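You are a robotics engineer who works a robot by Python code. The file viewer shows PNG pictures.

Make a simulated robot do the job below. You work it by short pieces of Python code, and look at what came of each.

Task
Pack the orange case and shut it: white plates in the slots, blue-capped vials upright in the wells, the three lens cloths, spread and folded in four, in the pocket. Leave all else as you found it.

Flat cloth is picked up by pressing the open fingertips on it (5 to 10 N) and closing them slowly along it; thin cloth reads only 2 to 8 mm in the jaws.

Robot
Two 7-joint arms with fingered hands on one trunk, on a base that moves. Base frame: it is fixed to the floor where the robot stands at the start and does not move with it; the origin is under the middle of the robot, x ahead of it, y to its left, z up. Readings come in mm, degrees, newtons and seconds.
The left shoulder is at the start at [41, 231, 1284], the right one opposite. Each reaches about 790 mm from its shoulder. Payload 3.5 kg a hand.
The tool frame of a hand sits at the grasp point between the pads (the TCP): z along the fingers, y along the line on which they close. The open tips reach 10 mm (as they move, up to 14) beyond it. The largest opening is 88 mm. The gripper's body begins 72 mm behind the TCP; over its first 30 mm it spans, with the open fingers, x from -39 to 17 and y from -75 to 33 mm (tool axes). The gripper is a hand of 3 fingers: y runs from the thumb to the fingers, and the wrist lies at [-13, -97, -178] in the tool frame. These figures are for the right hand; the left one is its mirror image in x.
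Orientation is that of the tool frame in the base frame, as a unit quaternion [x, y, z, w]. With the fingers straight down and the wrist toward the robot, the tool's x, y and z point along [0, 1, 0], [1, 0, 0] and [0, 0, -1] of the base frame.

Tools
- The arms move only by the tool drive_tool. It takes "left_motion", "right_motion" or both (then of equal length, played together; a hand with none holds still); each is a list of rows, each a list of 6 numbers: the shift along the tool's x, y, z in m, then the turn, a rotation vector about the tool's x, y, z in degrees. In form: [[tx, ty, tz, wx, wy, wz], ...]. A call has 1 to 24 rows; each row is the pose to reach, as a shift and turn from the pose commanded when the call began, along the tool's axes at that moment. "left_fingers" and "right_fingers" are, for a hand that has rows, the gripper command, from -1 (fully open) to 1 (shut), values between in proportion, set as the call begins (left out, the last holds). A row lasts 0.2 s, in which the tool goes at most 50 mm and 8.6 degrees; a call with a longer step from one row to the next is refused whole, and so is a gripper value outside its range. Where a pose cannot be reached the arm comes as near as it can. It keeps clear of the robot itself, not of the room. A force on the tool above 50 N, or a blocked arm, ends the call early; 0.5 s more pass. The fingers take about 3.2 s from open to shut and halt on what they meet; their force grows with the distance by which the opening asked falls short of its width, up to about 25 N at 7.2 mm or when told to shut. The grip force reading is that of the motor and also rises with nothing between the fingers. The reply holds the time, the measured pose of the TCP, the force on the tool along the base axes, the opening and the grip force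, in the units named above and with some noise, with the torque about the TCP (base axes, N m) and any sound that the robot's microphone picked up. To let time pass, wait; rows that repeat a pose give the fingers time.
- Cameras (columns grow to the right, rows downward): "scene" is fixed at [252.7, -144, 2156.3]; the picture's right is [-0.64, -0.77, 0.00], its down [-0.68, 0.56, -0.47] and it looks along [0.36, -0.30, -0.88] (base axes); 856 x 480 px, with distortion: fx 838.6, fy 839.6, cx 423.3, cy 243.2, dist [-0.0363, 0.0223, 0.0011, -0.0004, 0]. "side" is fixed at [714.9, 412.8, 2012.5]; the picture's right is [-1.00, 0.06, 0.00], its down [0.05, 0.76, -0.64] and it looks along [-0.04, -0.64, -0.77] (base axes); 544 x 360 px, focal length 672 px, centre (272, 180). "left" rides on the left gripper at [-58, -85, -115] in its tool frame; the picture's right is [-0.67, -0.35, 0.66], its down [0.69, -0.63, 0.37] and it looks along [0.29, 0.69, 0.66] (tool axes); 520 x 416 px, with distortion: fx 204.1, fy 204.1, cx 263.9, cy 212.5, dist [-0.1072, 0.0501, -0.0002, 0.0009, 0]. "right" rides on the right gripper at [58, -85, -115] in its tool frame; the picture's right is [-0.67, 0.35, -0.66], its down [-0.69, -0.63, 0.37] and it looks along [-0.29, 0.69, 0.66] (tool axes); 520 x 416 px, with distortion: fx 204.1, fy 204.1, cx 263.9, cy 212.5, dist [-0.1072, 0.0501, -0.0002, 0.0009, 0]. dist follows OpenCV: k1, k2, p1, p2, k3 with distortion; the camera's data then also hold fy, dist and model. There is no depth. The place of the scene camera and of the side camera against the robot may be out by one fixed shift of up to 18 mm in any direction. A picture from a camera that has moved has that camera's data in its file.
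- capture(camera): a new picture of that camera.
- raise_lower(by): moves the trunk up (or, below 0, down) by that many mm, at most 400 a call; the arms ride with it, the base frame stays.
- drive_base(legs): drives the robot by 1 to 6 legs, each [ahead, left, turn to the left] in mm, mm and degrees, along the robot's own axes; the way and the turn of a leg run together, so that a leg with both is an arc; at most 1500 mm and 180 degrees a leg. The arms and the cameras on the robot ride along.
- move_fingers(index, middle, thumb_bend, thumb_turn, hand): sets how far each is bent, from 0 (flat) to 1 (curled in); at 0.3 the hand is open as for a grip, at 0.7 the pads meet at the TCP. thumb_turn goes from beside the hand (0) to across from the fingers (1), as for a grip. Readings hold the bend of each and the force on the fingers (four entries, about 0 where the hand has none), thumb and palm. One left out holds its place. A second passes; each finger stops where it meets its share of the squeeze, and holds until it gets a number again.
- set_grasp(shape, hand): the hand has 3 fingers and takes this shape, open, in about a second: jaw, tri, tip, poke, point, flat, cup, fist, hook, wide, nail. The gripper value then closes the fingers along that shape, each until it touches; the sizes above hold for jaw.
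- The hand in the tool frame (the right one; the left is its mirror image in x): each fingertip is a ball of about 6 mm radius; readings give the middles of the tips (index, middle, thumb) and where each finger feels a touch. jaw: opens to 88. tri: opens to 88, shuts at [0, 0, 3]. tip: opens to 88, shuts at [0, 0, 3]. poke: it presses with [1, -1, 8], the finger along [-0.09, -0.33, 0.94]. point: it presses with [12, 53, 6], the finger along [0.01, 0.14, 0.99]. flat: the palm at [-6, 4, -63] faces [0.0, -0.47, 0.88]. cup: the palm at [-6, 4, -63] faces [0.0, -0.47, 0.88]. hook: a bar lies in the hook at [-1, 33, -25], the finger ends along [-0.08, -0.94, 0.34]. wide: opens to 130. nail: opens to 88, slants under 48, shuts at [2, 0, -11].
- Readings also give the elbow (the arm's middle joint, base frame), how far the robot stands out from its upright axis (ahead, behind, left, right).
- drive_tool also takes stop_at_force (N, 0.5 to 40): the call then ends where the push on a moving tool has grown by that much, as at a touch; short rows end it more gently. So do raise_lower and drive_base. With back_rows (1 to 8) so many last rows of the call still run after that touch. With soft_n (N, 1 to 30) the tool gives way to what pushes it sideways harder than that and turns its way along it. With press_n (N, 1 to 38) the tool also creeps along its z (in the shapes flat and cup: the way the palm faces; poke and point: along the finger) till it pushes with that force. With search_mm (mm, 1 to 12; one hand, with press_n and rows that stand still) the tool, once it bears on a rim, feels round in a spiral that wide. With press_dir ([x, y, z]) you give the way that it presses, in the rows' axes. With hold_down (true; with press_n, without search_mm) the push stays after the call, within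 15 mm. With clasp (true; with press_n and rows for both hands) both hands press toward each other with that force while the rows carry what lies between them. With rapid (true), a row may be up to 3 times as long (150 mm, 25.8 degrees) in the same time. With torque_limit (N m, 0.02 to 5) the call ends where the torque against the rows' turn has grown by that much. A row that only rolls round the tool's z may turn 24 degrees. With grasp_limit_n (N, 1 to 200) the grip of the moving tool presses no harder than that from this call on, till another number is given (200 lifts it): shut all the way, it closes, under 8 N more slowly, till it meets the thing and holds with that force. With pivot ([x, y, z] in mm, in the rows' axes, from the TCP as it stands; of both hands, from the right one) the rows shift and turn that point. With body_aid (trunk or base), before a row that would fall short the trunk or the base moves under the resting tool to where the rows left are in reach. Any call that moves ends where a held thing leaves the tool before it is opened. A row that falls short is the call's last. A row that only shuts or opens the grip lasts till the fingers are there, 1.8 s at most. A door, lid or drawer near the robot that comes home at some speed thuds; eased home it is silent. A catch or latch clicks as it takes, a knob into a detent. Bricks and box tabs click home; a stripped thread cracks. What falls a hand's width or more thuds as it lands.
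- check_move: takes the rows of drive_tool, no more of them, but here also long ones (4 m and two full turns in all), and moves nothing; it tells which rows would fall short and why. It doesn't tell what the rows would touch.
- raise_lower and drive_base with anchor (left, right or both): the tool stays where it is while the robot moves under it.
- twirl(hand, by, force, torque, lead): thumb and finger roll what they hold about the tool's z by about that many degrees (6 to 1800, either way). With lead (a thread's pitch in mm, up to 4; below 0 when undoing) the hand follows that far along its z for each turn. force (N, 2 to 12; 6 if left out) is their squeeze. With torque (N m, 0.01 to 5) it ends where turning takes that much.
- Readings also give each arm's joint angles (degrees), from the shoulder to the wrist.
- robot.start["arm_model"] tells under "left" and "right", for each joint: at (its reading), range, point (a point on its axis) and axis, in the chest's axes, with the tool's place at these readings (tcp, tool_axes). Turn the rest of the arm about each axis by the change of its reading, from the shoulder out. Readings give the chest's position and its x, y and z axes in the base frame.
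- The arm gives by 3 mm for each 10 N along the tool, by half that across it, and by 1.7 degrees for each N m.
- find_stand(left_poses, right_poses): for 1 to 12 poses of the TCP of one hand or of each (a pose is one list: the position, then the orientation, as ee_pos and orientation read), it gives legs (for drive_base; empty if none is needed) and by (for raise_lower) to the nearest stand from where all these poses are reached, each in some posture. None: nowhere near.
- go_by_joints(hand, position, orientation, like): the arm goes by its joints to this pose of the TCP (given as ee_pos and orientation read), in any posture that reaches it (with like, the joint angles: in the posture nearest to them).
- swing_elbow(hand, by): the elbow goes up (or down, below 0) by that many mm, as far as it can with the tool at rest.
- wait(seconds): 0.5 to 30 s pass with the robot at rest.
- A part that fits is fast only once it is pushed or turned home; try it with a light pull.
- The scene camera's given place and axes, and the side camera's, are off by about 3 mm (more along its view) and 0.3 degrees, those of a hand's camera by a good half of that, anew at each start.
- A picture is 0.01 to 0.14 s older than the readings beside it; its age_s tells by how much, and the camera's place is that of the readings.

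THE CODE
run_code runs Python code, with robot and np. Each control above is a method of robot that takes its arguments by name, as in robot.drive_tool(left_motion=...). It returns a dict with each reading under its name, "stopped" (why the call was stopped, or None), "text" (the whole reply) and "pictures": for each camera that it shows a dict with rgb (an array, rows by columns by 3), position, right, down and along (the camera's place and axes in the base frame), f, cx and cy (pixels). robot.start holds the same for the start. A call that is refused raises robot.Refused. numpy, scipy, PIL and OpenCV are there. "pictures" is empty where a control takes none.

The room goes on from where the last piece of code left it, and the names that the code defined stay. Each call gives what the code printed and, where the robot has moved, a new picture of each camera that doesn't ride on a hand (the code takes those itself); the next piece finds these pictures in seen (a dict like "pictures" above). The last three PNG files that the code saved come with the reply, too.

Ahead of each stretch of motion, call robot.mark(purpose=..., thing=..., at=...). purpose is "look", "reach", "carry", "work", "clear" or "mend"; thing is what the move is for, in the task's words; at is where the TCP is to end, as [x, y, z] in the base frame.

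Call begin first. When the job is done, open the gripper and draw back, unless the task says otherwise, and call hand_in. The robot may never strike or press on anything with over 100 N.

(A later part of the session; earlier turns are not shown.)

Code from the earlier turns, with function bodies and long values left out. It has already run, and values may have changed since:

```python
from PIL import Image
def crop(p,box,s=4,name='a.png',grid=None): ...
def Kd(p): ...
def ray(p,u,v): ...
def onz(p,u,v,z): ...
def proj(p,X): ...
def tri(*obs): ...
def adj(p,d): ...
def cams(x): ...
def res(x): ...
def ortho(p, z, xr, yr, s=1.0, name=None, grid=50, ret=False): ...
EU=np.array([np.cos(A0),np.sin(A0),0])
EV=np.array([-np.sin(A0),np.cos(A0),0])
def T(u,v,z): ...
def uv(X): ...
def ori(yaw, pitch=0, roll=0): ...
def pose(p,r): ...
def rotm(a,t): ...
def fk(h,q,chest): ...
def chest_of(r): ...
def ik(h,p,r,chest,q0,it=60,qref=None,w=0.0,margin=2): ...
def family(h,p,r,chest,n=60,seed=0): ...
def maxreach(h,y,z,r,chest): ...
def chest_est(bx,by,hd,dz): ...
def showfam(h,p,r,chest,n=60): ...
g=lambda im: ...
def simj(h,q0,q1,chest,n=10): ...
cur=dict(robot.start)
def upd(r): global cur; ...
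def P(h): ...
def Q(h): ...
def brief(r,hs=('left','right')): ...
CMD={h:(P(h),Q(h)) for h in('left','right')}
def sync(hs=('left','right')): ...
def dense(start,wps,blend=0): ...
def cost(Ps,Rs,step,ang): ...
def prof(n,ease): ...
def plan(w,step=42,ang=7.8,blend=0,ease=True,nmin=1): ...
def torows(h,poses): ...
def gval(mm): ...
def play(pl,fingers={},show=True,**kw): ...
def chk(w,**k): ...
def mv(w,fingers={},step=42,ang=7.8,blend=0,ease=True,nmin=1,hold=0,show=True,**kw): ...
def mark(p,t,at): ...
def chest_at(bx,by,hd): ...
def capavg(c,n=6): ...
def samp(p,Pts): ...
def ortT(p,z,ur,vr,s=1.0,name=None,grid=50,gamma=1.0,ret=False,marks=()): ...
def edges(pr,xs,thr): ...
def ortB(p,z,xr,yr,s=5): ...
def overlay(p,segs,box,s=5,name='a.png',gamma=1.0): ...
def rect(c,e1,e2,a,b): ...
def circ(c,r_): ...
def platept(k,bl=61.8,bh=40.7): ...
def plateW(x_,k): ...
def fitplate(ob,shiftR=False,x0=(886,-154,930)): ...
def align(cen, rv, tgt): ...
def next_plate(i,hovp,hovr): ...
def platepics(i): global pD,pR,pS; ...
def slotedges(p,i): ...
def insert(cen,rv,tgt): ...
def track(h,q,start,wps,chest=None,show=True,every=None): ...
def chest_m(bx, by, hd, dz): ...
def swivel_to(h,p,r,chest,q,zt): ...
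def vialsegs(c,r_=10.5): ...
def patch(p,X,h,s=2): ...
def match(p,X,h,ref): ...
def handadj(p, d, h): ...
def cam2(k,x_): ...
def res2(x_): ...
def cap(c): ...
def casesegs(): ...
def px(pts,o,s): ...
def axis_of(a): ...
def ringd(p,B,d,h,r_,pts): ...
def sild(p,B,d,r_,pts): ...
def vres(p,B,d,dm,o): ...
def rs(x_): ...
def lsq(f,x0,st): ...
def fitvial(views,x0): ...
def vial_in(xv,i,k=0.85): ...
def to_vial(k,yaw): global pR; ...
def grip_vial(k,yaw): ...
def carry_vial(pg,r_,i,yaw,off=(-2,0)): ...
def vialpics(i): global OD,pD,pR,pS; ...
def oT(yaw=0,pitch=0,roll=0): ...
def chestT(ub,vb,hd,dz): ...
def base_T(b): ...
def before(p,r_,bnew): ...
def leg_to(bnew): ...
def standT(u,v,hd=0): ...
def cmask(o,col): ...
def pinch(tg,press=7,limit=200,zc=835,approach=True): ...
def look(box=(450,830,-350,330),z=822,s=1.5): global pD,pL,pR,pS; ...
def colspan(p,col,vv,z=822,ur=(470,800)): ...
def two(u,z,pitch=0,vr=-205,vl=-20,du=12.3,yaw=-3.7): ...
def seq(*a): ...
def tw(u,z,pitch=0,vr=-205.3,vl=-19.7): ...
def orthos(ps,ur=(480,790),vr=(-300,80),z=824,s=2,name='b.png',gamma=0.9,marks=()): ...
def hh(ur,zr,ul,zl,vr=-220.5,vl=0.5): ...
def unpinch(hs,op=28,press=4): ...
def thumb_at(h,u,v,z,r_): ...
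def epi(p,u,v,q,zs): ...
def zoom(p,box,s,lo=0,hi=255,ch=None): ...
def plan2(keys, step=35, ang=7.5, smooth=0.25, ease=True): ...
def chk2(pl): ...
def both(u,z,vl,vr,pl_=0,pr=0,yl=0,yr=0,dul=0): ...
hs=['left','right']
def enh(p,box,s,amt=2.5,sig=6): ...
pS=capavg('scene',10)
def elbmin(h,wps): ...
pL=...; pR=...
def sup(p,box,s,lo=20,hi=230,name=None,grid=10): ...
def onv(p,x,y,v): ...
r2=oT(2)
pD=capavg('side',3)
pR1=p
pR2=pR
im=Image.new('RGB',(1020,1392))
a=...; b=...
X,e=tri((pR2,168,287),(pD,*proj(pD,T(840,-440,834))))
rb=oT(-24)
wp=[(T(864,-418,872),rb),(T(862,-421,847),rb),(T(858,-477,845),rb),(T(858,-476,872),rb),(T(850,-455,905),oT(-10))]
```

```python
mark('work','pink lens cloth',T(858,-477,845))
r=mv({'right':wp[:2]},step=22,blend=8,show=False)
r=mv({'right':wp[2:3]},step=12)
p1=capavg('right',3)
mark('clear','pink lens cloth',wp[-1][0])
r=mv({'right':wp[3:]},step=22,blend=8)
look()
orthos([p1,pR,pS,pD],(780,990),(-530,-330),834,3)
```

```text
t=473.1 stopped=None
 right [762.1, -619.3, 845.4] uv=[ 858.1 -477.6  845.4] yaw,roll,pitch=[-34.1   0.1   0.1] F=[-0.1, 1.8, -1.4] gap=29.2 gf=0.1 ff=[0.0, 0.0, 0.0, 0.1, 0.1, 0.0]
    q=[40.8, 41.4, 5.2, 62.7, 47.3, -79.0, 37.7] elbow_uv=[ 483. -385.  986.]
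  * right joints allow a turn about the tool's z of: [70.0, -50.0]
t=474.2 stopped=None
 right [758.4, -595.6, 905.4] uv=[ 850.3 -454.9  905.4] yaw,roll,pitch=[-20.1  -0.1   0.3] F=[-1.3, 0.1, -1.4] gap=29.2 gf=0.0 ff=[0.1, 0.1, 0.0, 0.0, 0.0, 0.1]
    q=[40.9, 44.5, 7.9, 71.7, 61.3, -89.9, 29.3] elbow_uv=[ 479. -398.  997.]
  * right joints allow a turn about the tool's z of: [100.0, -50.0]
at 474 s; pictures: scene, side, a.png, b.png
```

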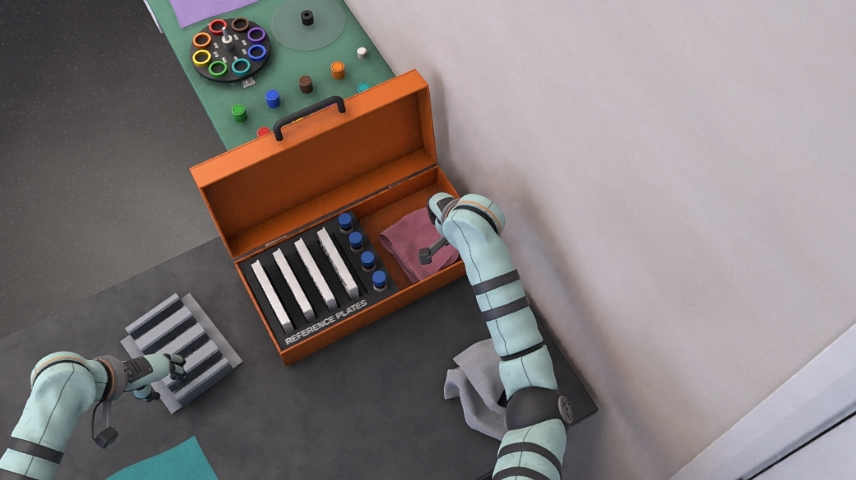

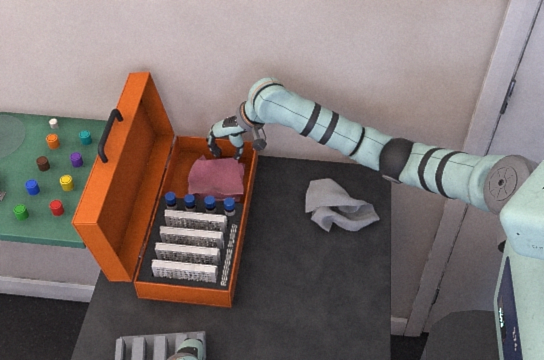

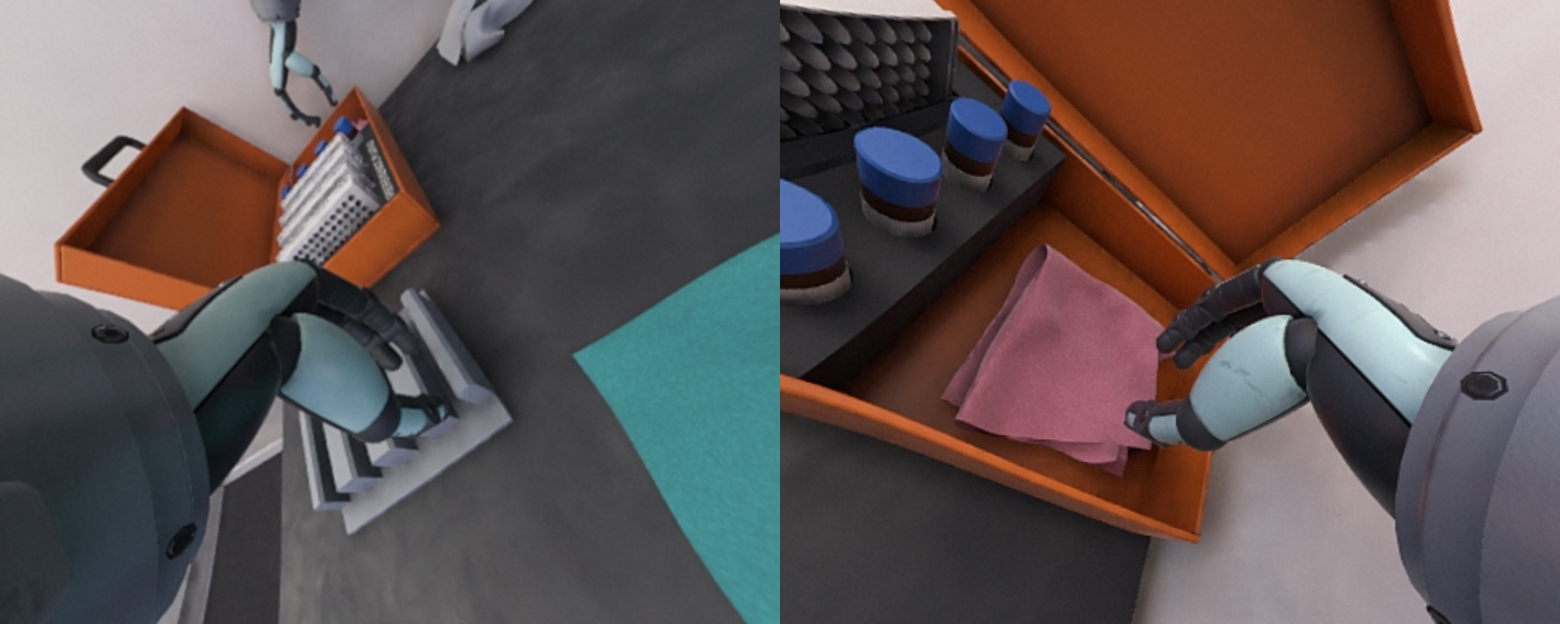

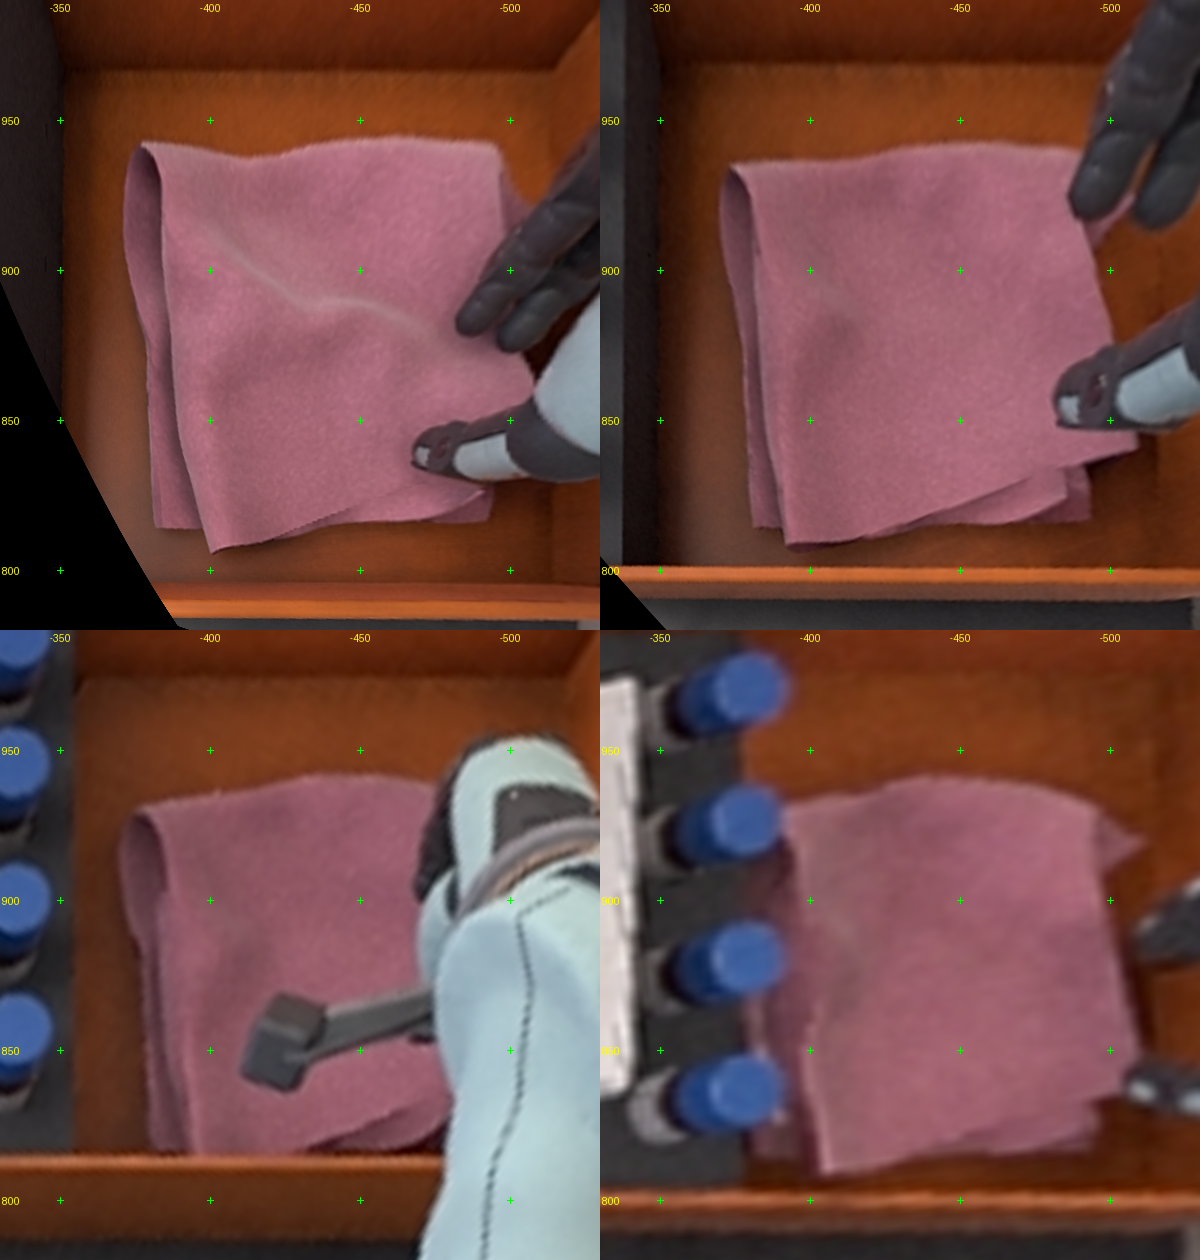

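```python
r0=oT(0)
wR=[(T(830,-445,935),oT(-8)),(T(750,-410,945),oT(-4)),(T(690,-200,935),r0),(T(633,77,885),r0)]
wL=[(T(770,120,915),oT(-55)),(T(631,276,885),r0)]
print(chk({'right':wR,'left':wL},blend=25))
qR=track('right',cur['right_joint angles'],CMD['right'],wR)
qL=track('left',cur['left_joint angles'],CMD['left'],wL)
for pit in (0,-15):
  print('pitch',pit)
  for h,v,q in (('right',77,qR),('left',276,qL)):
    w=[(T(632,v,831),r0),(T(625,v,900),oT(0,pit/2)),(T(590,v,955),oT(0,pit)),(T(630,v,930),oT(0,pit)),(T(690,v,890),oT(0,pit)),(T(745,v,842),oT(0,pit))]
    track(h,q,(T(632,v,885),r0),w)
print(cur['stands out'])
```

```text
every row is in reach
[ 830. -445.  935.] q [ 39.  46.  10.  79.  67. -98.  33.] err 0.1 el [ 472. -406.  997.] wr [ 732. -444. 1113.]
[ 750. -410.  945.] q [  24.   48.   15.  103.   78. -108.   44.] err 0.1 el [ 409. -427.  971.] wr [ 652. -416. 1123.]
[ 690. -200.  935.] q [  29.   40.  -11.  132.   77. -130.   86.] err 0.1 el [ 435. -382.  943.] wr [ 593. -213. 1113.]
[633.  77. 885.] q [  44.    3.  -51.  114.   59. -151.  124.] err 0.1 el [ 487. -176.  914.] wr [ 536.   64. 1063.]
min elbow v -426.8
[770. 120. 915.] q [ 66.  50. -55.  99.  91. -68.  22.] err 0.1 el [ 550.  434. 1078.] wr [ 725.  207. 1093.]
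[631. 276. 885.] q [ 40.  79. -51. 142.  59. -87. 104.] err 0.0 el [ 416.  547. 1106.] wr [ 534.  289. 1063.]
min elbow v 333.0
pitch 0
[632.  77. 831.] q [  46.   10.  -60.  110.   52. -134.  123.] err 0.0 el [ 499. -206.  921.] wr [ 535.   64. 1009.]
[625.  77. 900.] q [  41.   -0.  -48.  116.   62. -160.  126.] err 0.0 el [ 474. -160.  907.] wr [ 528.   64. 1078.]
[590.  77. 955.] q [  26.  -22.  -43.  123.   36. -163.  100.] err 8.0 el [382. -69. 896.] wr [ 491.   62. 1128.]
[630.  77. 930.] q [  32.  -16.  -38.  116.   39. -155.   99.] err 8.0 el [419. -94. 897.] wr [ 533.   64. 1108.]
[690.  77. 890.] q [  42.   -4.  -38.  104.   41. -135.   98.] err 0.0 el [ 474. -145.  911.] wr [ 593.   64. 1068.]
[745.  77. 842.] q [  49.    3.  -43.   90.   38. -114.   93.] err 0.0 el [ 510. -172.  933.] wr [ 648.   64. 1020.]
min elbow v -206.5
[632. 276. 831.] q [ 34.  74. -55. 136.  47. -83. 102.] err 0.0 el [ 410.  540. 1070.] wr [ 535.  289. 1009.]
[625. 276. 900.] q [  22.   66.  -25.  143.   67. -103.   95.] err 0.3 el [ 386.  533. 1029.] wr [ 528.  289. 1078.]
[590. 276. 955.] q [  23.   37.    0.  143.  112. -162.  110.] err 48.5 el [409. 442. 928.] wr [ 539.  298. 1139.]
[630. 276. 930.] q [  18.   25.    0.  143.   82. -148.   85.] err 48.5 el [383. 392. 887.] wr [ 534.  289. 1108.]
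[690. 276. 890.] q [  20.   23.   -2.  129.   61. -126.   64.] err 1.4 el [391. 377. 883.] wr [ 593.  289. 1068.]
[745. 276. 842.] q [  23.   24.   -6.  113.   49. -106.   53.] err 0.0 el [408. 378. 890.] wr [ 648.  289. 1020.]
min elbow v 376.4
pitch -15
[632.  77. 831.] q [  46.   10.  -60.  110.   52. -134.  123.] err 0.0 el [ 499. -206.  921.] wr [ 535.   64. 1009.]
[625.  77. 900.] q [  35.  -12.  -38.  112.   57. -163.  114.] err 0.2 el [ 434. -113.  897.] wr [ 552.   64. 1089.]
[590.  77. 955.] q [  26.  -22.  -36.  121.   45. -163.  100.] err 58.8 el [385. -71. 896.] wr [ 524.   48. 1117.]
[630.  77. 930.] q [  33.  -22.  -27.  110.   50. -163.  100.] err 58.8 el [417. -68. 910.] wr [ 576.   58. 1113.]
[690.  77. 890.] q [  44.  -13.  -25.   95.   53. -149.   98.] err 25.7 el [ 474. -104.  925.] wr [ 642.   64. 1087.]
[745.  77. 842.] q [  52.   -3.  -31.   79.   50. -123.   89.] err 0.0 el [ 518. -140.  948.] wr [ 698.   64. 1039.]
min elbow v -206.5
[632. 276. 831.] q [ 34.  74. -55. 136.  47. -83. 102.] err 0.0 el [ 410.  540. 1070.] wr [ 535.  289. 1009.]
[625. 276. 900.] q [ 46.  80. -50. 140.  74. -90. 101.] err 0.0 el [ 427.  545. 1124.] wr [ 552.  289. 1089.]
[590. 276. 955.] q [  32.   65.  -16.  143.  109. -130.  110.] err 0.4 el [ 422.  527. 1046.] wr [ 543.  289. 1152.]
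[630. 276. 930.] q [  32.   56.  -17.  134.  102. -132.  102.] err 0.3 el [ 432.  502. 1007.] wr [ 582.  289. 1127.]
[690. 276. 890.] q [  32.   45.  -17.  119.   88. -128.   86.] err 0.2 el [446. 459. 965.] wr [ 642.  289. 1087.]
[745. 276. 842.] q [  35.   37.  -17.  103.   72. -116.   70.] err 0.0 el [461. 423. 945.] wr [ 698.  289. 1039.]
min elbow v 423.0
[660.0, 260.0, 380.0, 530.0]
at 474 s; pictures: scene, side
```

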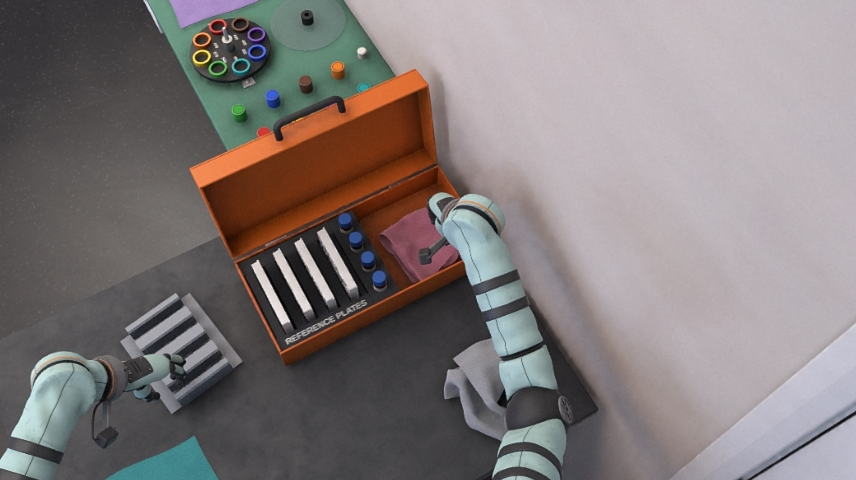

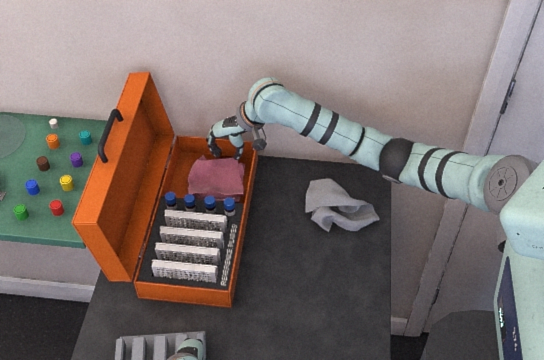

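```python
ch=chest_of(cur);b0=uv(np.r_[cur['robot x, y, heading'][:2],0]);print(b0)
def shifted(du,dv): return (ch[0]+du*EU+dv*EV,ch[1]),du*EU+dv*EV
for du,dv in ((-100,0),(-110,110)):
  c2,d=shifted(du,dv);print('==== stand',du,dv)
  sR=(T(790,-430,945),oT(-6))
  q=track('right',cur['right_joint angles'],CMD['right'],[(T(835,-448,935),oT(-8)),sR],ch,show=False)
  qR=track('right',q,(sR[0]+d,sR[1]),[(T(660,-150,935),r0),(T(633,77,885),r0)],c2)
  qL=track('left',cur['left_joint angles'],(CMD['left'][0]+d,CMD['left'][1]),[(T(631,276,885),r0)],c2)
  for h,v,q in (('right',77,qR),('left',276,qL)):
    pit=0
    w=[(T(632,v,831),r0),(T(590,v,955),oT(0,pit)),(T(690,v,890),oT(0,pit)),(T(745,v,842),oT(0,pit))]
    q=track(h,q,(T(632,v,885),r0),w,c2)
    if h=='right':
        w=[(T(745,77,890),r0),(T(690,177,880),oT(90)),(T(690,177,831),oT(90)),(T(690,177,975),oT(90)),(T(655,-100,1000),oT(40)),(T(765+du,-427+dv,1005),r2)]
        track(h,q,(T(745,77,842),r0),w,c2)
```

```text
[238.5  28.1   0. ]
==== stand -100 0
[ 660. -150.  935.] q [  40.   28.  -16.  115.   66. -128.   80.] err 0.2 el [ 392. -316.  941.] wr [ 563. -163. 1113.]
[633.  77. 885.] q [  51.    3.  -40.   96.   46. -126.   99.] err 0.0 el [ 418. -167.  941.] wr [ 536.   64. 1063.]
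min elbow v -418.4
[631. 276. 885.] q [ 49.  69. -51. 121.  64. -82.  90.] err 0.1 el [ 364.  519. 1086.] wr [ 534.  289. 1063.]
min elbow v 333.0
[632.  77. 831.] q [  49.    6.  -47.   92.   40. -114.   98.] err 0.0 el [ 412. -184.  933.] wr [ 535.   64. 1009.]
[590.  77. 955.] q [  47.  -10.  -31.  107.   52. -154.  104.] err 0.0 el [ 386. -110.  931.] wr [ 493.   64. 1133.]
[690.  77. 890.] q [  59.    5.  -40.   83.   46. -114.   92.] err 0.0 el [ 450. -167.  977.] wr [ 593.   64. 1068.]
[745.  77. 842.] q [ 65.   5. -44.  62.  41. -91.  83.] err 0.0 el [ 465. -156. 1002.] wr [ 648.   64. 1020.]
min elbow v -183.7
[745.  77. 890.] q [  68.    5.  -40.   67.   45. -100.   84.] err 0.1 el [ 472. -156. 1014.] wr [ 648.   64. 1068.]
[690. 177. 880.] q [ 79.  -3. -36.  36.  94. -81. -29.] err 0.3 el [ 479. -100. 1064.] wr [ 703.   80. 1058.]
[690. 177. 831.] q [ 80.  -7. -36.  23.  93. -74. -41.] err 0.2 el [ 469.  -78. 1063.] wr [ 702.   80. 1009.]
[690. 177. 975.] q [ 86.   1. -34.  44. 100. -92. -16.] err 0.1 el [ 494. -110. 1100.] wr [ 703.   80. 1153.]
[ 655. -100. 1000.] q [ 57.  48. -30. 111.  93. -99.  48.] err 0.1 el [ 435. -380. 1053.] wr [ 589. -172. 1178.]
[ 665. -427. 1005.] q [ 29.  74.  -2.  96.  95. -88.  39.] err 0.1 el [ 300. -488. 1090.] wr [ 569. -443. 1183.]
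min elbow v -488.2
[632. 276. 831.] q [ 44.  65. -54. 116.  54. -77.  88.] err 0.0 el [ 359.  511. 1055.] wr [ 535.  289. 1009.]
[590. 276. 955.] q [ 54.  79. -47. 133.  77. -90.  96.] err 0.0 el [ 348.  536. 1136.] wr [ 493.  289. 1133.]
[690. 276. 890.] q [ 54.  63. -51. 107.  67. -80.  81.] err 0.0 el [ 393.  495. 1078.] wr [ 593.  289. 1068.]
[745. 276. 842.] q [ 56.  53. -53.  89.  61. -70.  70.] err 0.0 el [ 418.  458. 1050.] wr [ 648.  289. 1020.]
min elbow v 458.5
==== stand -110 110
[ 660. -150.  935.] q [  34.   38.   -3.  112.   70. -117.   62.] err 0.2 el [ 348. -263.  951.] wr [ 563. -163. 1113.]
[633.  77. 885.] q [  41.   14.  -30.  109.   49. -125.   87.] err 0.2 el [ 382. -130.  918.] wr [ 536.   64. 1063.]
min elbow v -308.4
[631. 276. 885.] q [ 60.  51. -59. 116.  65. -99. 105.] err 0.1 el [ 424.  554. 1057.] wr [ 534.  289. 1063.]
min elbow v 443.0
[632.  77. 831.] q [  38.   17.  -36.  105.   42. -111.   85.] err 0.0 el [ 369. -148.  911.] wr [ 535.   64. 1009.]
[590.  77. 955.] q [  40.   -2.  -19.  121.   60. -159.   95.] err 0.0 el [364. -56. 906.] wr [ 493.   64. 1133.]
[690.  77. 890.] q [  50.   16.  -30.   96.   49. -114.   81.] err 0.0 el [ 417. -130.  950.] wr [ 593.   64. 1068.]
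[745.  77. 842.] q [ 55.  16. -34.  77.  42. -93.  72.] err 0.0 el [ 436. -122.  970.] wr [ 648.   64. 1020.]
min elbow v -148.2
[745.  77. 890.] q [  57.   16.  -31.   81.   47. -102.   74.] err 0.1 el [ 445. -120.  982.] wr [ 648.   64. 1068.]
[690. 177. 880.] q [ 67.  12. -32.  58.  98. -93. -23.] err 0.3 el [ 470.  -84. 1021.] wr [ 703.   80. 1058.]
[690. 177. 831.] q [ 64.  10. -33.  52.  94. -88. -31.] err 0.2 el [ 461.  -75. 1005.] wr [ 702.   80. 1009.]
[690. 177. 975.] q [  75.   16.  -31.   63.  107. -103.  -11.] err 0.2 el [ 489.  -91. 1065.] wr [ 703.   80. 1153.]
[ 655. -100. 1000.] q [ 47.  57. -16. 106. 102. -98.  30.] err 0.0 el [ 377. -318. 1050.] wr [ 589. -172. 1178.]
[ 655. -317. 1005.] q [ 29.  72.   1.  96.  94. -91.  39.] err 0.0 el [ 294. -374. 1080.] wr [ 559. -333. 1183.]
min elbow v -374.4
[632. 276. 831.] q [ 55.  48. -62. 111.  55. -92. 102.] err 0.0 el [ 414.  548. 1029.] wr [ 535.  289. 1009.]
[590. 276. 955.] q [  67.   56.  -56.  129.   81. -112.  116.] err 0.3 el [ 429.  567. 1098.] wr [ 493.  289. 1133.]
[690. 276. 890.] q [ 63.  46. -56. 102.  65. -93.  93.] err 0.3 el [ 440.  531. 1056.] wr [ 593.  289. 1068.]
[745. 276. 842.] q [ 63.  39. -58.  83.  58. -79.  81.] err 0.0 el [ 451.  497. 1039.] wr [ 648.  289. 1020.]
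min elbow v 497.0
at 474 s; pictures: none, as the robot has not moved
```

```python
mark('reach','teal lens cloth',T(632,77,860))
r=upd(robot.drive_base(legs=[[-95,0,0]]));sync(hs);print(r['robot x, y, heading'],r['stopped'])
wR=[(T(715,-330,925),oT(-6)),(T(660,-120,925),r0),(T(633,77,880),r0)]
wL=[(T(700,150,915),oT(-45)),(T(650,260,900),oT(-10)),(T(631,276,880),r0)]
pl=plan2([{'right':a,'left':b} for a,b in zip(wR,wL)],step=42)
t=chk2(pl);print(t,elbmin('right',wR))
if t.startswith('every row') and elbmin('right',wR)>-455:
    r=play(pl,{'left':gval(28),'right':gval(28)})
look()
orthos([pL,pR],(470,790),(20,340),821.5,2.4)
```

```text
[147.3, 5.9, -9.8] None
every row is in reach sep [506, 499, 493, 486, 475, 460, 441, 422, 404, 382, 353, 317, 280, 244, 215, 199] -395.8
t=480.3 stopped=None
 right [636.2, -34.2, 878.8] uv=[632.5  76.8 878.8] yaw,roll,pitch=[-10.1  -0.2   0.1] F=[-0.5, 2.0, -1.0] gap=28.0 gf=0.2 ff=[0.0, 0.0, 0.0, 0.1, 0.0, 0.0]
    q=[56.6, 10.2, -49.6, 97.8, 55.2, -125.2, 109.5] elbow_uv=[ 448. -195.  965.]
 left [669.4, 164.1, 880.2] uv=[630.7 277.8 880.2] yaw,roll,pitch=[-10.2  -0.4  -0. ] F=[2.0, -1.1, -0.7] gap=27.6 gf=0.1 ff=[0.0, 0.0, 0.0, 0.0, 0.0, 0.0]
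    q=[49.1, 70.9, -52.4, 122.1, 63.1, -80.5, 90.4] elbow_uv=[ 363.  522. 1091.]
  * left joints allow a turn about the tool's z of: [290.0, -50.0]
  * right joints allow a turn about the tool's z of: [40.0, -170.0]
at 480 s; pictures: scene, side, a.png, b.png
```

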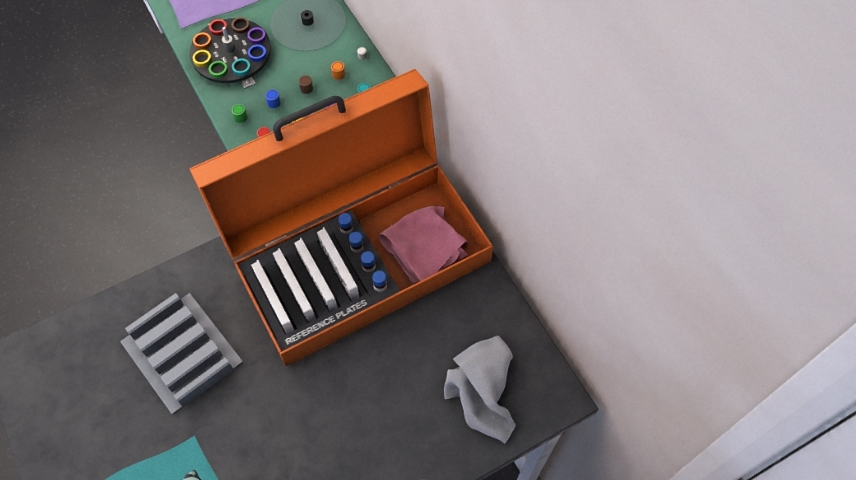

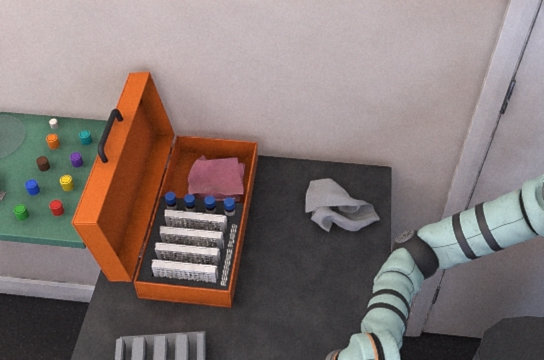

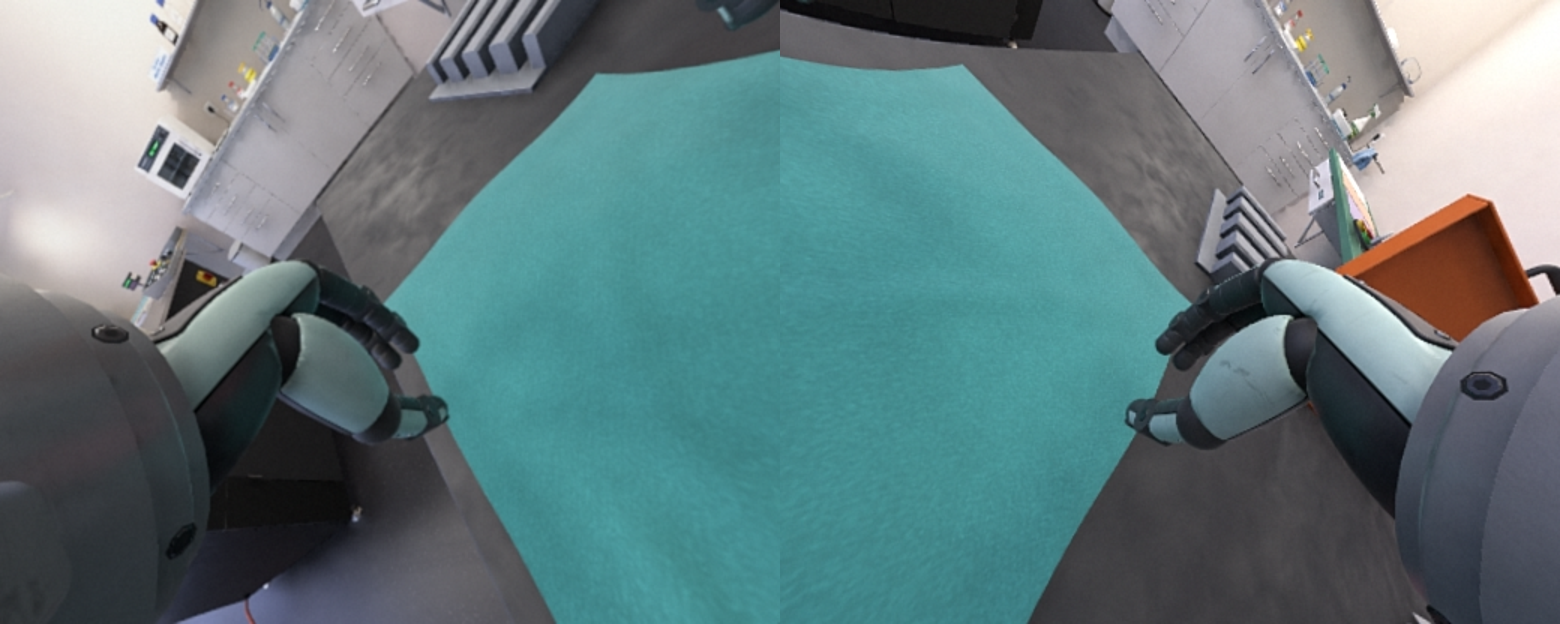

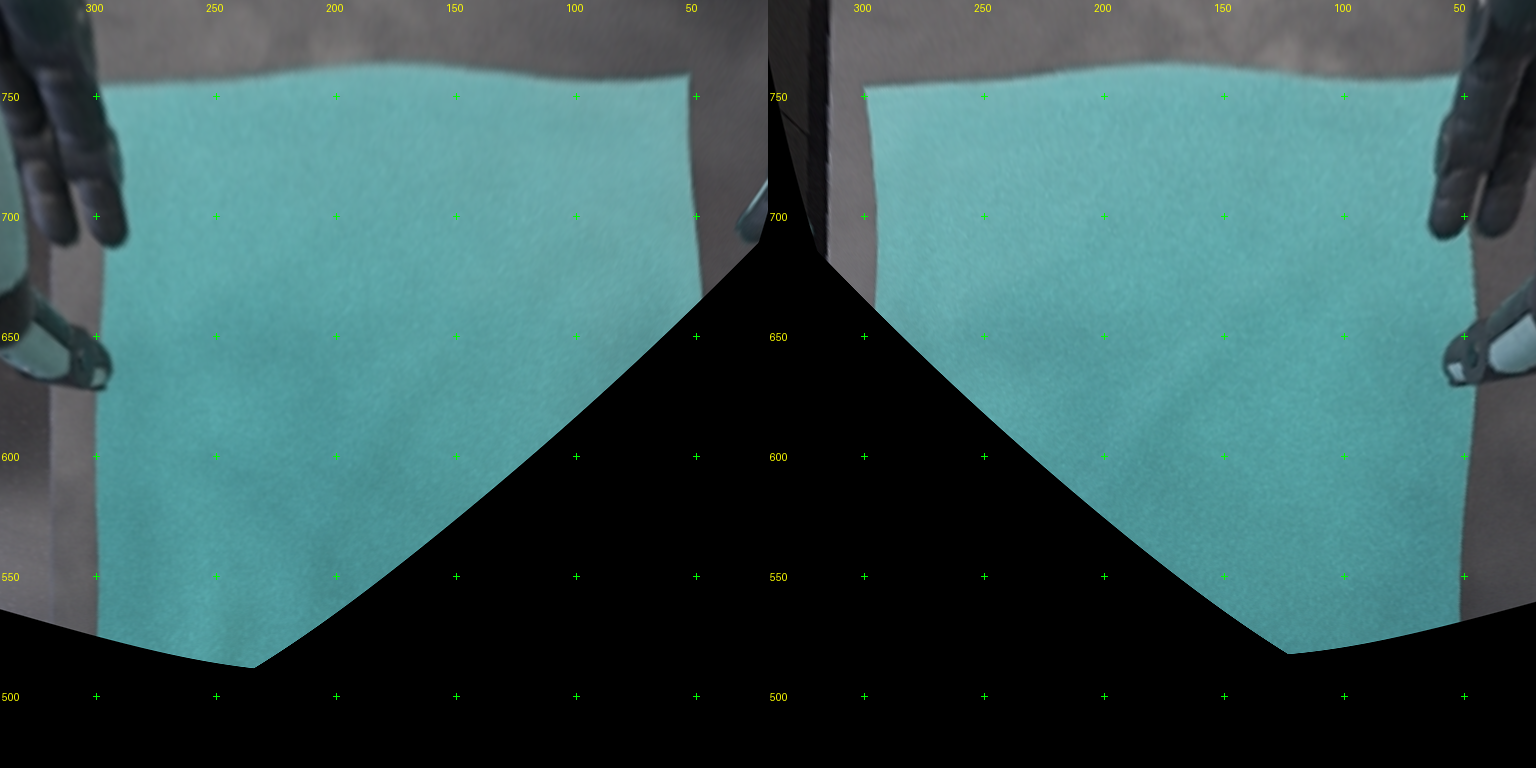

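```python
tg={'right':(T(632.5,75,835),r0),'left':(T(630.5,273,835),r0)}
mark('reach','teal lens cloth',tg['right'][0])
r=mv({h:[tg[h]] for h in tg},step=22,show=False)
r=pinch(tg,press=6,limit=14,approach=False)
mark('work','teal lens cloth',T(630,75,865))
if min(r['left_grip_force'],r['right_grip_force'])>10:
    r=mv({'right':[(T(630,76,868),r0)],'left':[(T(629,272,868),r0)]},step=14)
look()
```

```text
t=483.1 stopped=None
 right [635.1, -36.1, 829.7] uv=[631.7  74.7 829.7] yaw,roll,pitch=[-10.1  -0.2   0.1] F=[-0.4, 1.2, 7.6] gap=27.6 gf=0.2 ff=[0.1, 0.1, 0.1, 0.1, 0.0, 0.1]
    q=[54.0, 11.6, -54.7, 93.8, 47.6, -113.9, 106.5] elbow_uv=[ 439. -204.  955.]
 left [668.2, 160.8, 830.5] uv=[630.1 274.4 830.5] yaw,roll,pitch=[-10.2  -0.5   0.2] F=[4.4, -0.3, 6.2] gap=28.0 gf=0.1 ff=[0.0, 0.0, 0.1, 0.0, 0.1, 0.1]
    q=[44.3, 66.0, -54.5, 117.7, 53.6, -76.3, 89.6] elbow_uv=[ 359.  513. 1059.]
  * left_mean force: [3.38, 0.85, 3.43]
  * right_mean force: [-0.56, 1.36, 3.56]
  * left joints allow a turn about the tool's z of: [290.0, -60.0]
  * right joints allow a turn about the tool's z of: [40.0, -150.0]
{'right': [[5.2, 19.9, 3.1], [-9.9, 20.0, 2.6], [0.1, -21.1, 3.9]], 'left': [[-4.3, 20.8, 3.0], [8.7, 20.7, 3.1], [0.1, -20.5, 1.9]]}
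t=486.7 stopped=None
 right [634.9, -36.0, 830.4] uv=[631.5  74.8 830.4] yaw,roll,pitch=[-10.1  -0.1   0.1] F=[0.1, 2.1, 5.1] gap=0.0 gf=13.8 ff=[0.0, 0.1, 0.0, 0.0, 0.0, 0.0]
    q=[54.0, 11.5, -54.5, 94.0, 47.7, -114.2, 106.6] elbow_uv=[ 439. -204.  954.]
 left [668.3, 160.2, 831.8] uv=[630.3 273.8 831.8] yaw,roll,pitch=[-10.2  -0.4  -0. ] F=[1.2, -0.8, 6.4] gap=0.0 gf=13.8 ff=[0.1, 0.0, 0.0, 0.0, 0.0, 0.0]
    q=[44.6, 66.0, -54.5, 117.8, 54.2, -76.6, 89.6] elbow_uv=[ 360.  512. 1060.]
  * left_mean force: [1.5, -0.52, 6.3]
  * right_mean force: [-1.74, 3.2, 6.06]
  * left joints allow a turn about the tool's z of: [290.0, -60.0]
  * right joints allow a turn about the tool's z of: [40.0, -150.0]
{'right': [[5.8, 0.8, 2.5], [-8.8, 0.4, 3.3], [0.1, -6.4, 3.9]], 'left': [[-5.1, -0.2, 3.1], [7.3, 1.5, 3.7], [-0.4, -7.6, 4.0]]}
t=488.0 stopped=None
 right [634.0, -35.1, 864.9] uv=[630.5  75.5 864.9] yaw,roll,pitch=[-10.1  -0.2   0.1] F=[-2.4, 0.4, 0.0] gap=0.0 gf=13.7 ff=[0.0, 0.1, 0.1, 0.1, 0.0, 0.1]
    q=[54.6, 10.0, -50.1, 97.4, 52.1, -122.9, 107.9] elbow_uv=[ 441. -196.  957.]
 left [667.2, 159.4, 866.1] uv=[629.4 272.8 866.1] yaw,roll,pitch=[-9.7  0.   0.2] F=[2.4, 0.7, -1.9] gap=0.0 gf=2.7 ff=[0.0, 0.0, 0.0, 0.1, 0.0, 0.0]
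    q=[47.5, 68.6, -52.7, 121.6, 60.2, -81.7, 91.8] elbow_uv=[ 364.  517. 1078.]
  * left joints allow a turn about the tool's z of: [290.0, -50.0]
  * right joints allow a turn about the tool's z of: [40.0, -160.0]
at 489 s; pictures: scene, side, a.png
```

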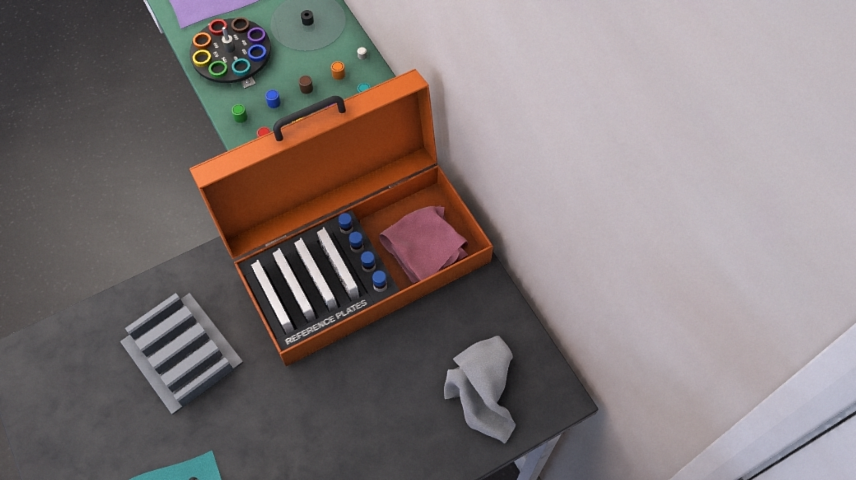

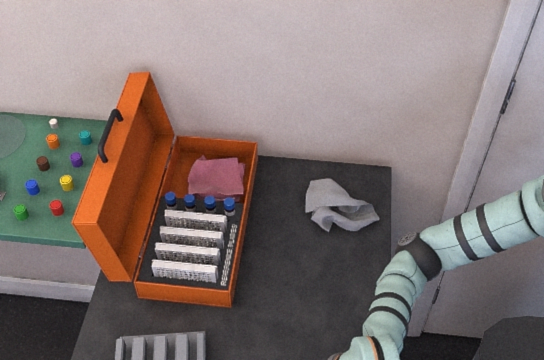

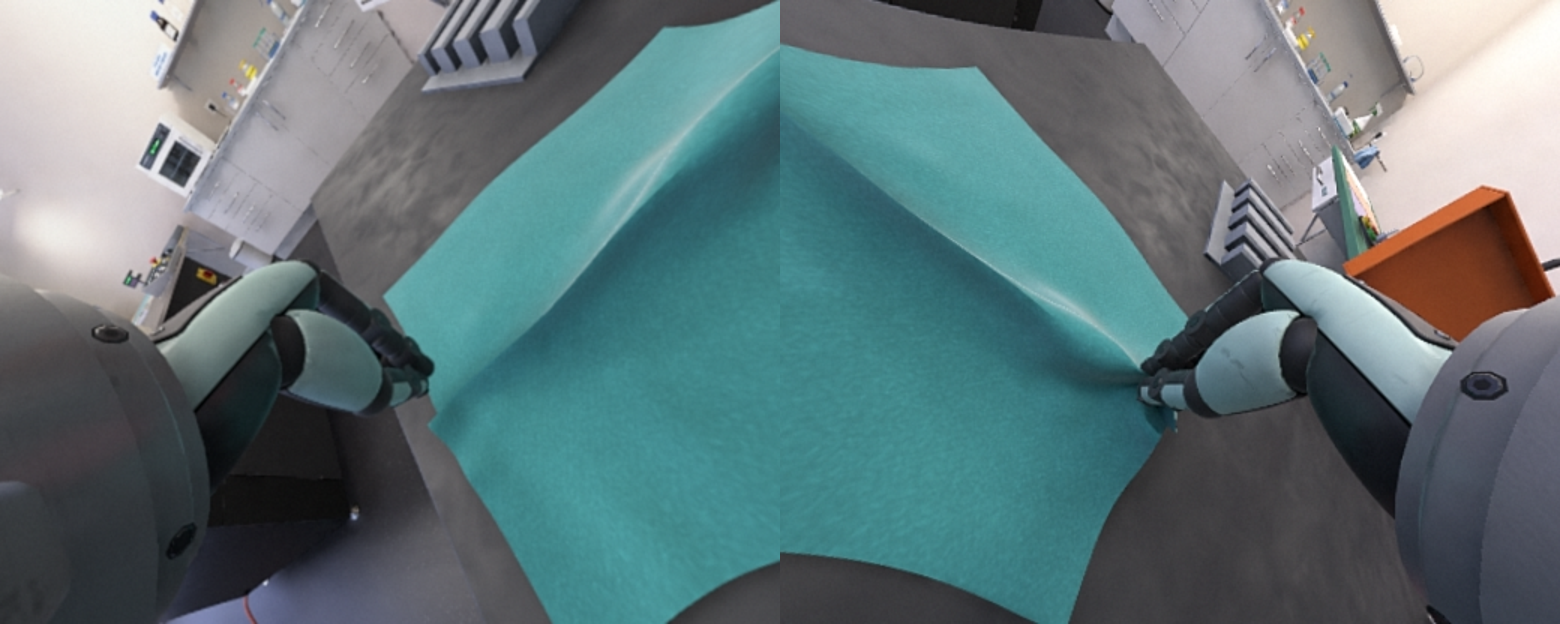

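```python
orthos([pL,pR],(470,790),(20,340),826,2.4)
print(epi(pL,286.5,283,[pR],[822,826,830,835,840]))
sup(pL,(230,170,400,330),6,name='a.png')
```

```text
[(822, [623.0, 299.0], [[-233.6, -68.6]]), (826, [621.0, 297.0], [[-255.8, -82.9]]), (830, [619.0, 295.0], [[-281.0, -99.2]]), (835, [616.0, 292.0], [[-317.8, -122.8]]), (840, [614.0, 289.0], [[-361.6, -151.0]])]
at 489 s; pictures: b.png, a.png
```

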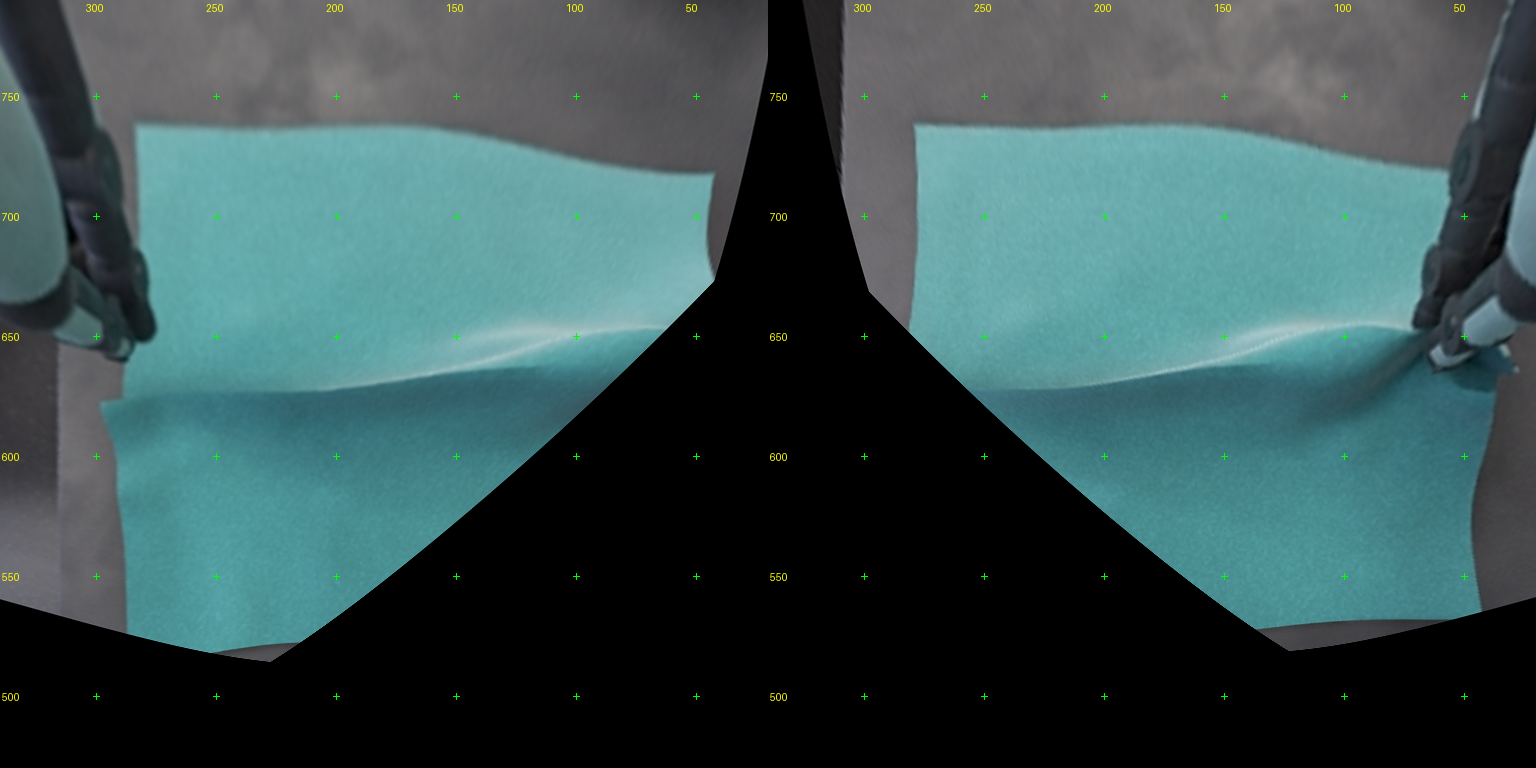

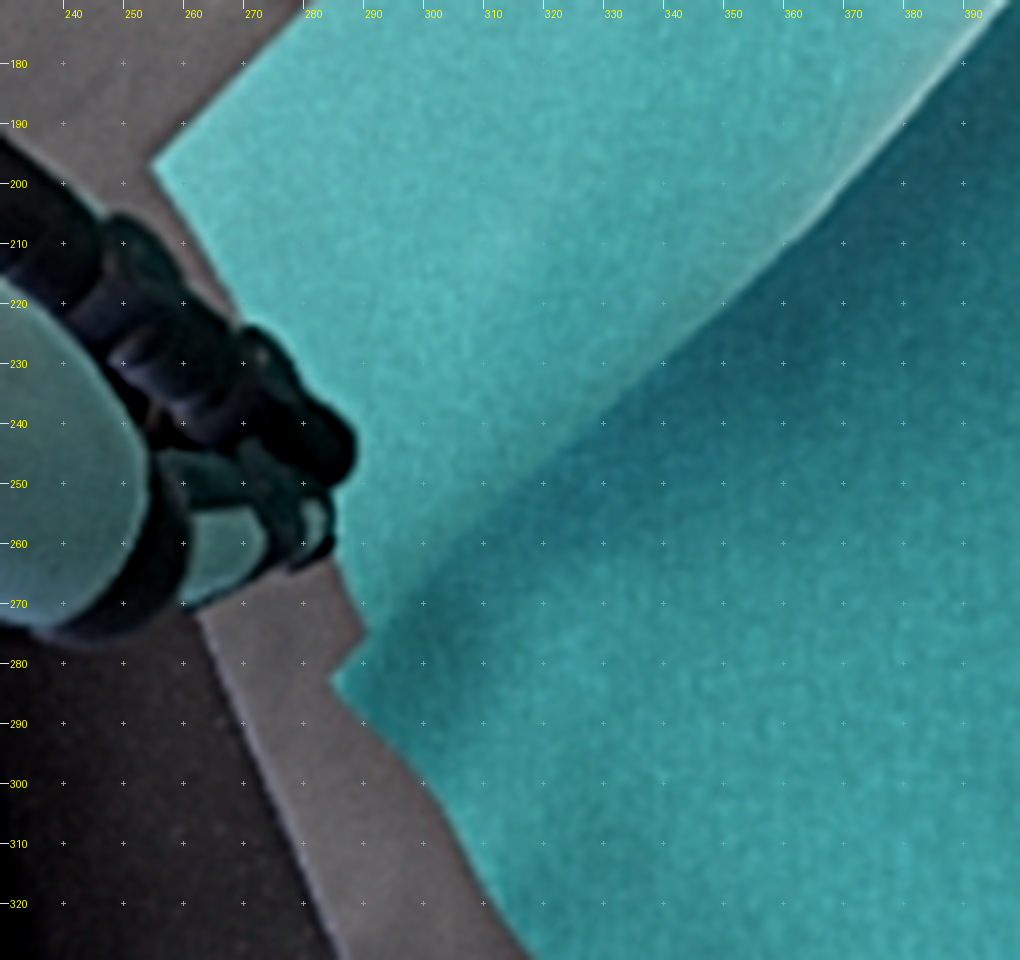

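```python
sync(['left'])
pl_=T(629,262,836)
mark('mend','teal lens cloth',pl_)
r=play({'left':[(CMD['left'][0]*(1-s)+T(629,262,858)*s,r0) for s in (0.15,0.4,0.65,0.85,1,1)]},{'left':gval(37)},show=False)
r=mv({'left':[(pl_,r0)]},step=14,show=False)
r=pinch({'left':(pl_,r0)},press=8,limit=16,approach=False)
if r['left_grip_force']>10:
    mark('work','teal lens cloth',T(630,266,865))
    r=mv({'left':[(T(630,266,866),r0)]},step=14)
look()
```

```text
t=492.3 stopped=None
 left [665.1, 148.3, 830.7] uv=[629.2 261.5 830.7] yaw,roll,pitch=[-10.3   0.2  -0. ] F=[4.4, -1.8, 9.2] gap=35.2 gf=0.1 ff=[0.1, 0.1, 0.0, 0.0, 0.0, 0.1]
    q=[45.1, 63.8, -54.8, 118.1, 54.1, -79.9, 91.3] elbow_uv=[ 367.  506. 1052.]
  * left_mean force: [3.95, -0.61, 5.82]
  * right_mean force: [-1.65, 0.78, -0.98]
  * left joints allow a turn about the tool's z of: [290.0, -50.0]
{'left': [[-3.7, 24.1, 3.1], [10.3, 23.8, 3.2], [0.9, -24.7, 3.2]]}
t=496.3 stopped=None
 left [664.4, 148.2, 830.7] uv=[628.6 261.3 830.7] yaw,roll,pitch=[-10.3   0.1  -0.3] F=[3.2, 0.1, 7.5] gap=0.0 gf=15.9 ff=[0.0, 0.0, 0.1, 0.0, 0.0, 0.1]
    q=[45.1, 63.9, -54.7, 118.1, 54.5, -80.0, 91.3] elbow_uv=[ 367.  506. 1052.]
  * left_mean force: [2.92, 0.39, 7.51]
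  * right_mean force: [-0.66, 0.06, -0.97]
  * left joints allow a turn about the tool's z of: [290.0, -50.0]
{'left': [[-5.2, 2.0, 3.5], [9.6, -2.0, 2.5], [-1.4, -9.4, 3.4]]}
t=497.7 stopped=None
 left [666.5, 153.0, 862.5] uv=[629.8 266.4 862.5] yaw,roll,pitch=[-9.7  0.2  0.1] F=[2.2, -0.1, -1.7] gap=0.0 gf=16.0 ff=[0.0, 0.0, 0.0, 0.1, 0.0, 0.0]
    q=[47.3, 66.8, -52.6, 121.3, 59.5, -83.2, 92.5] elbow_uv=[ 368.  513. 1071.]
  * left joints allow a turn about the tool's z of: [290.0, -50.0]
at 498 s; pictures: scene, side, a.png
```

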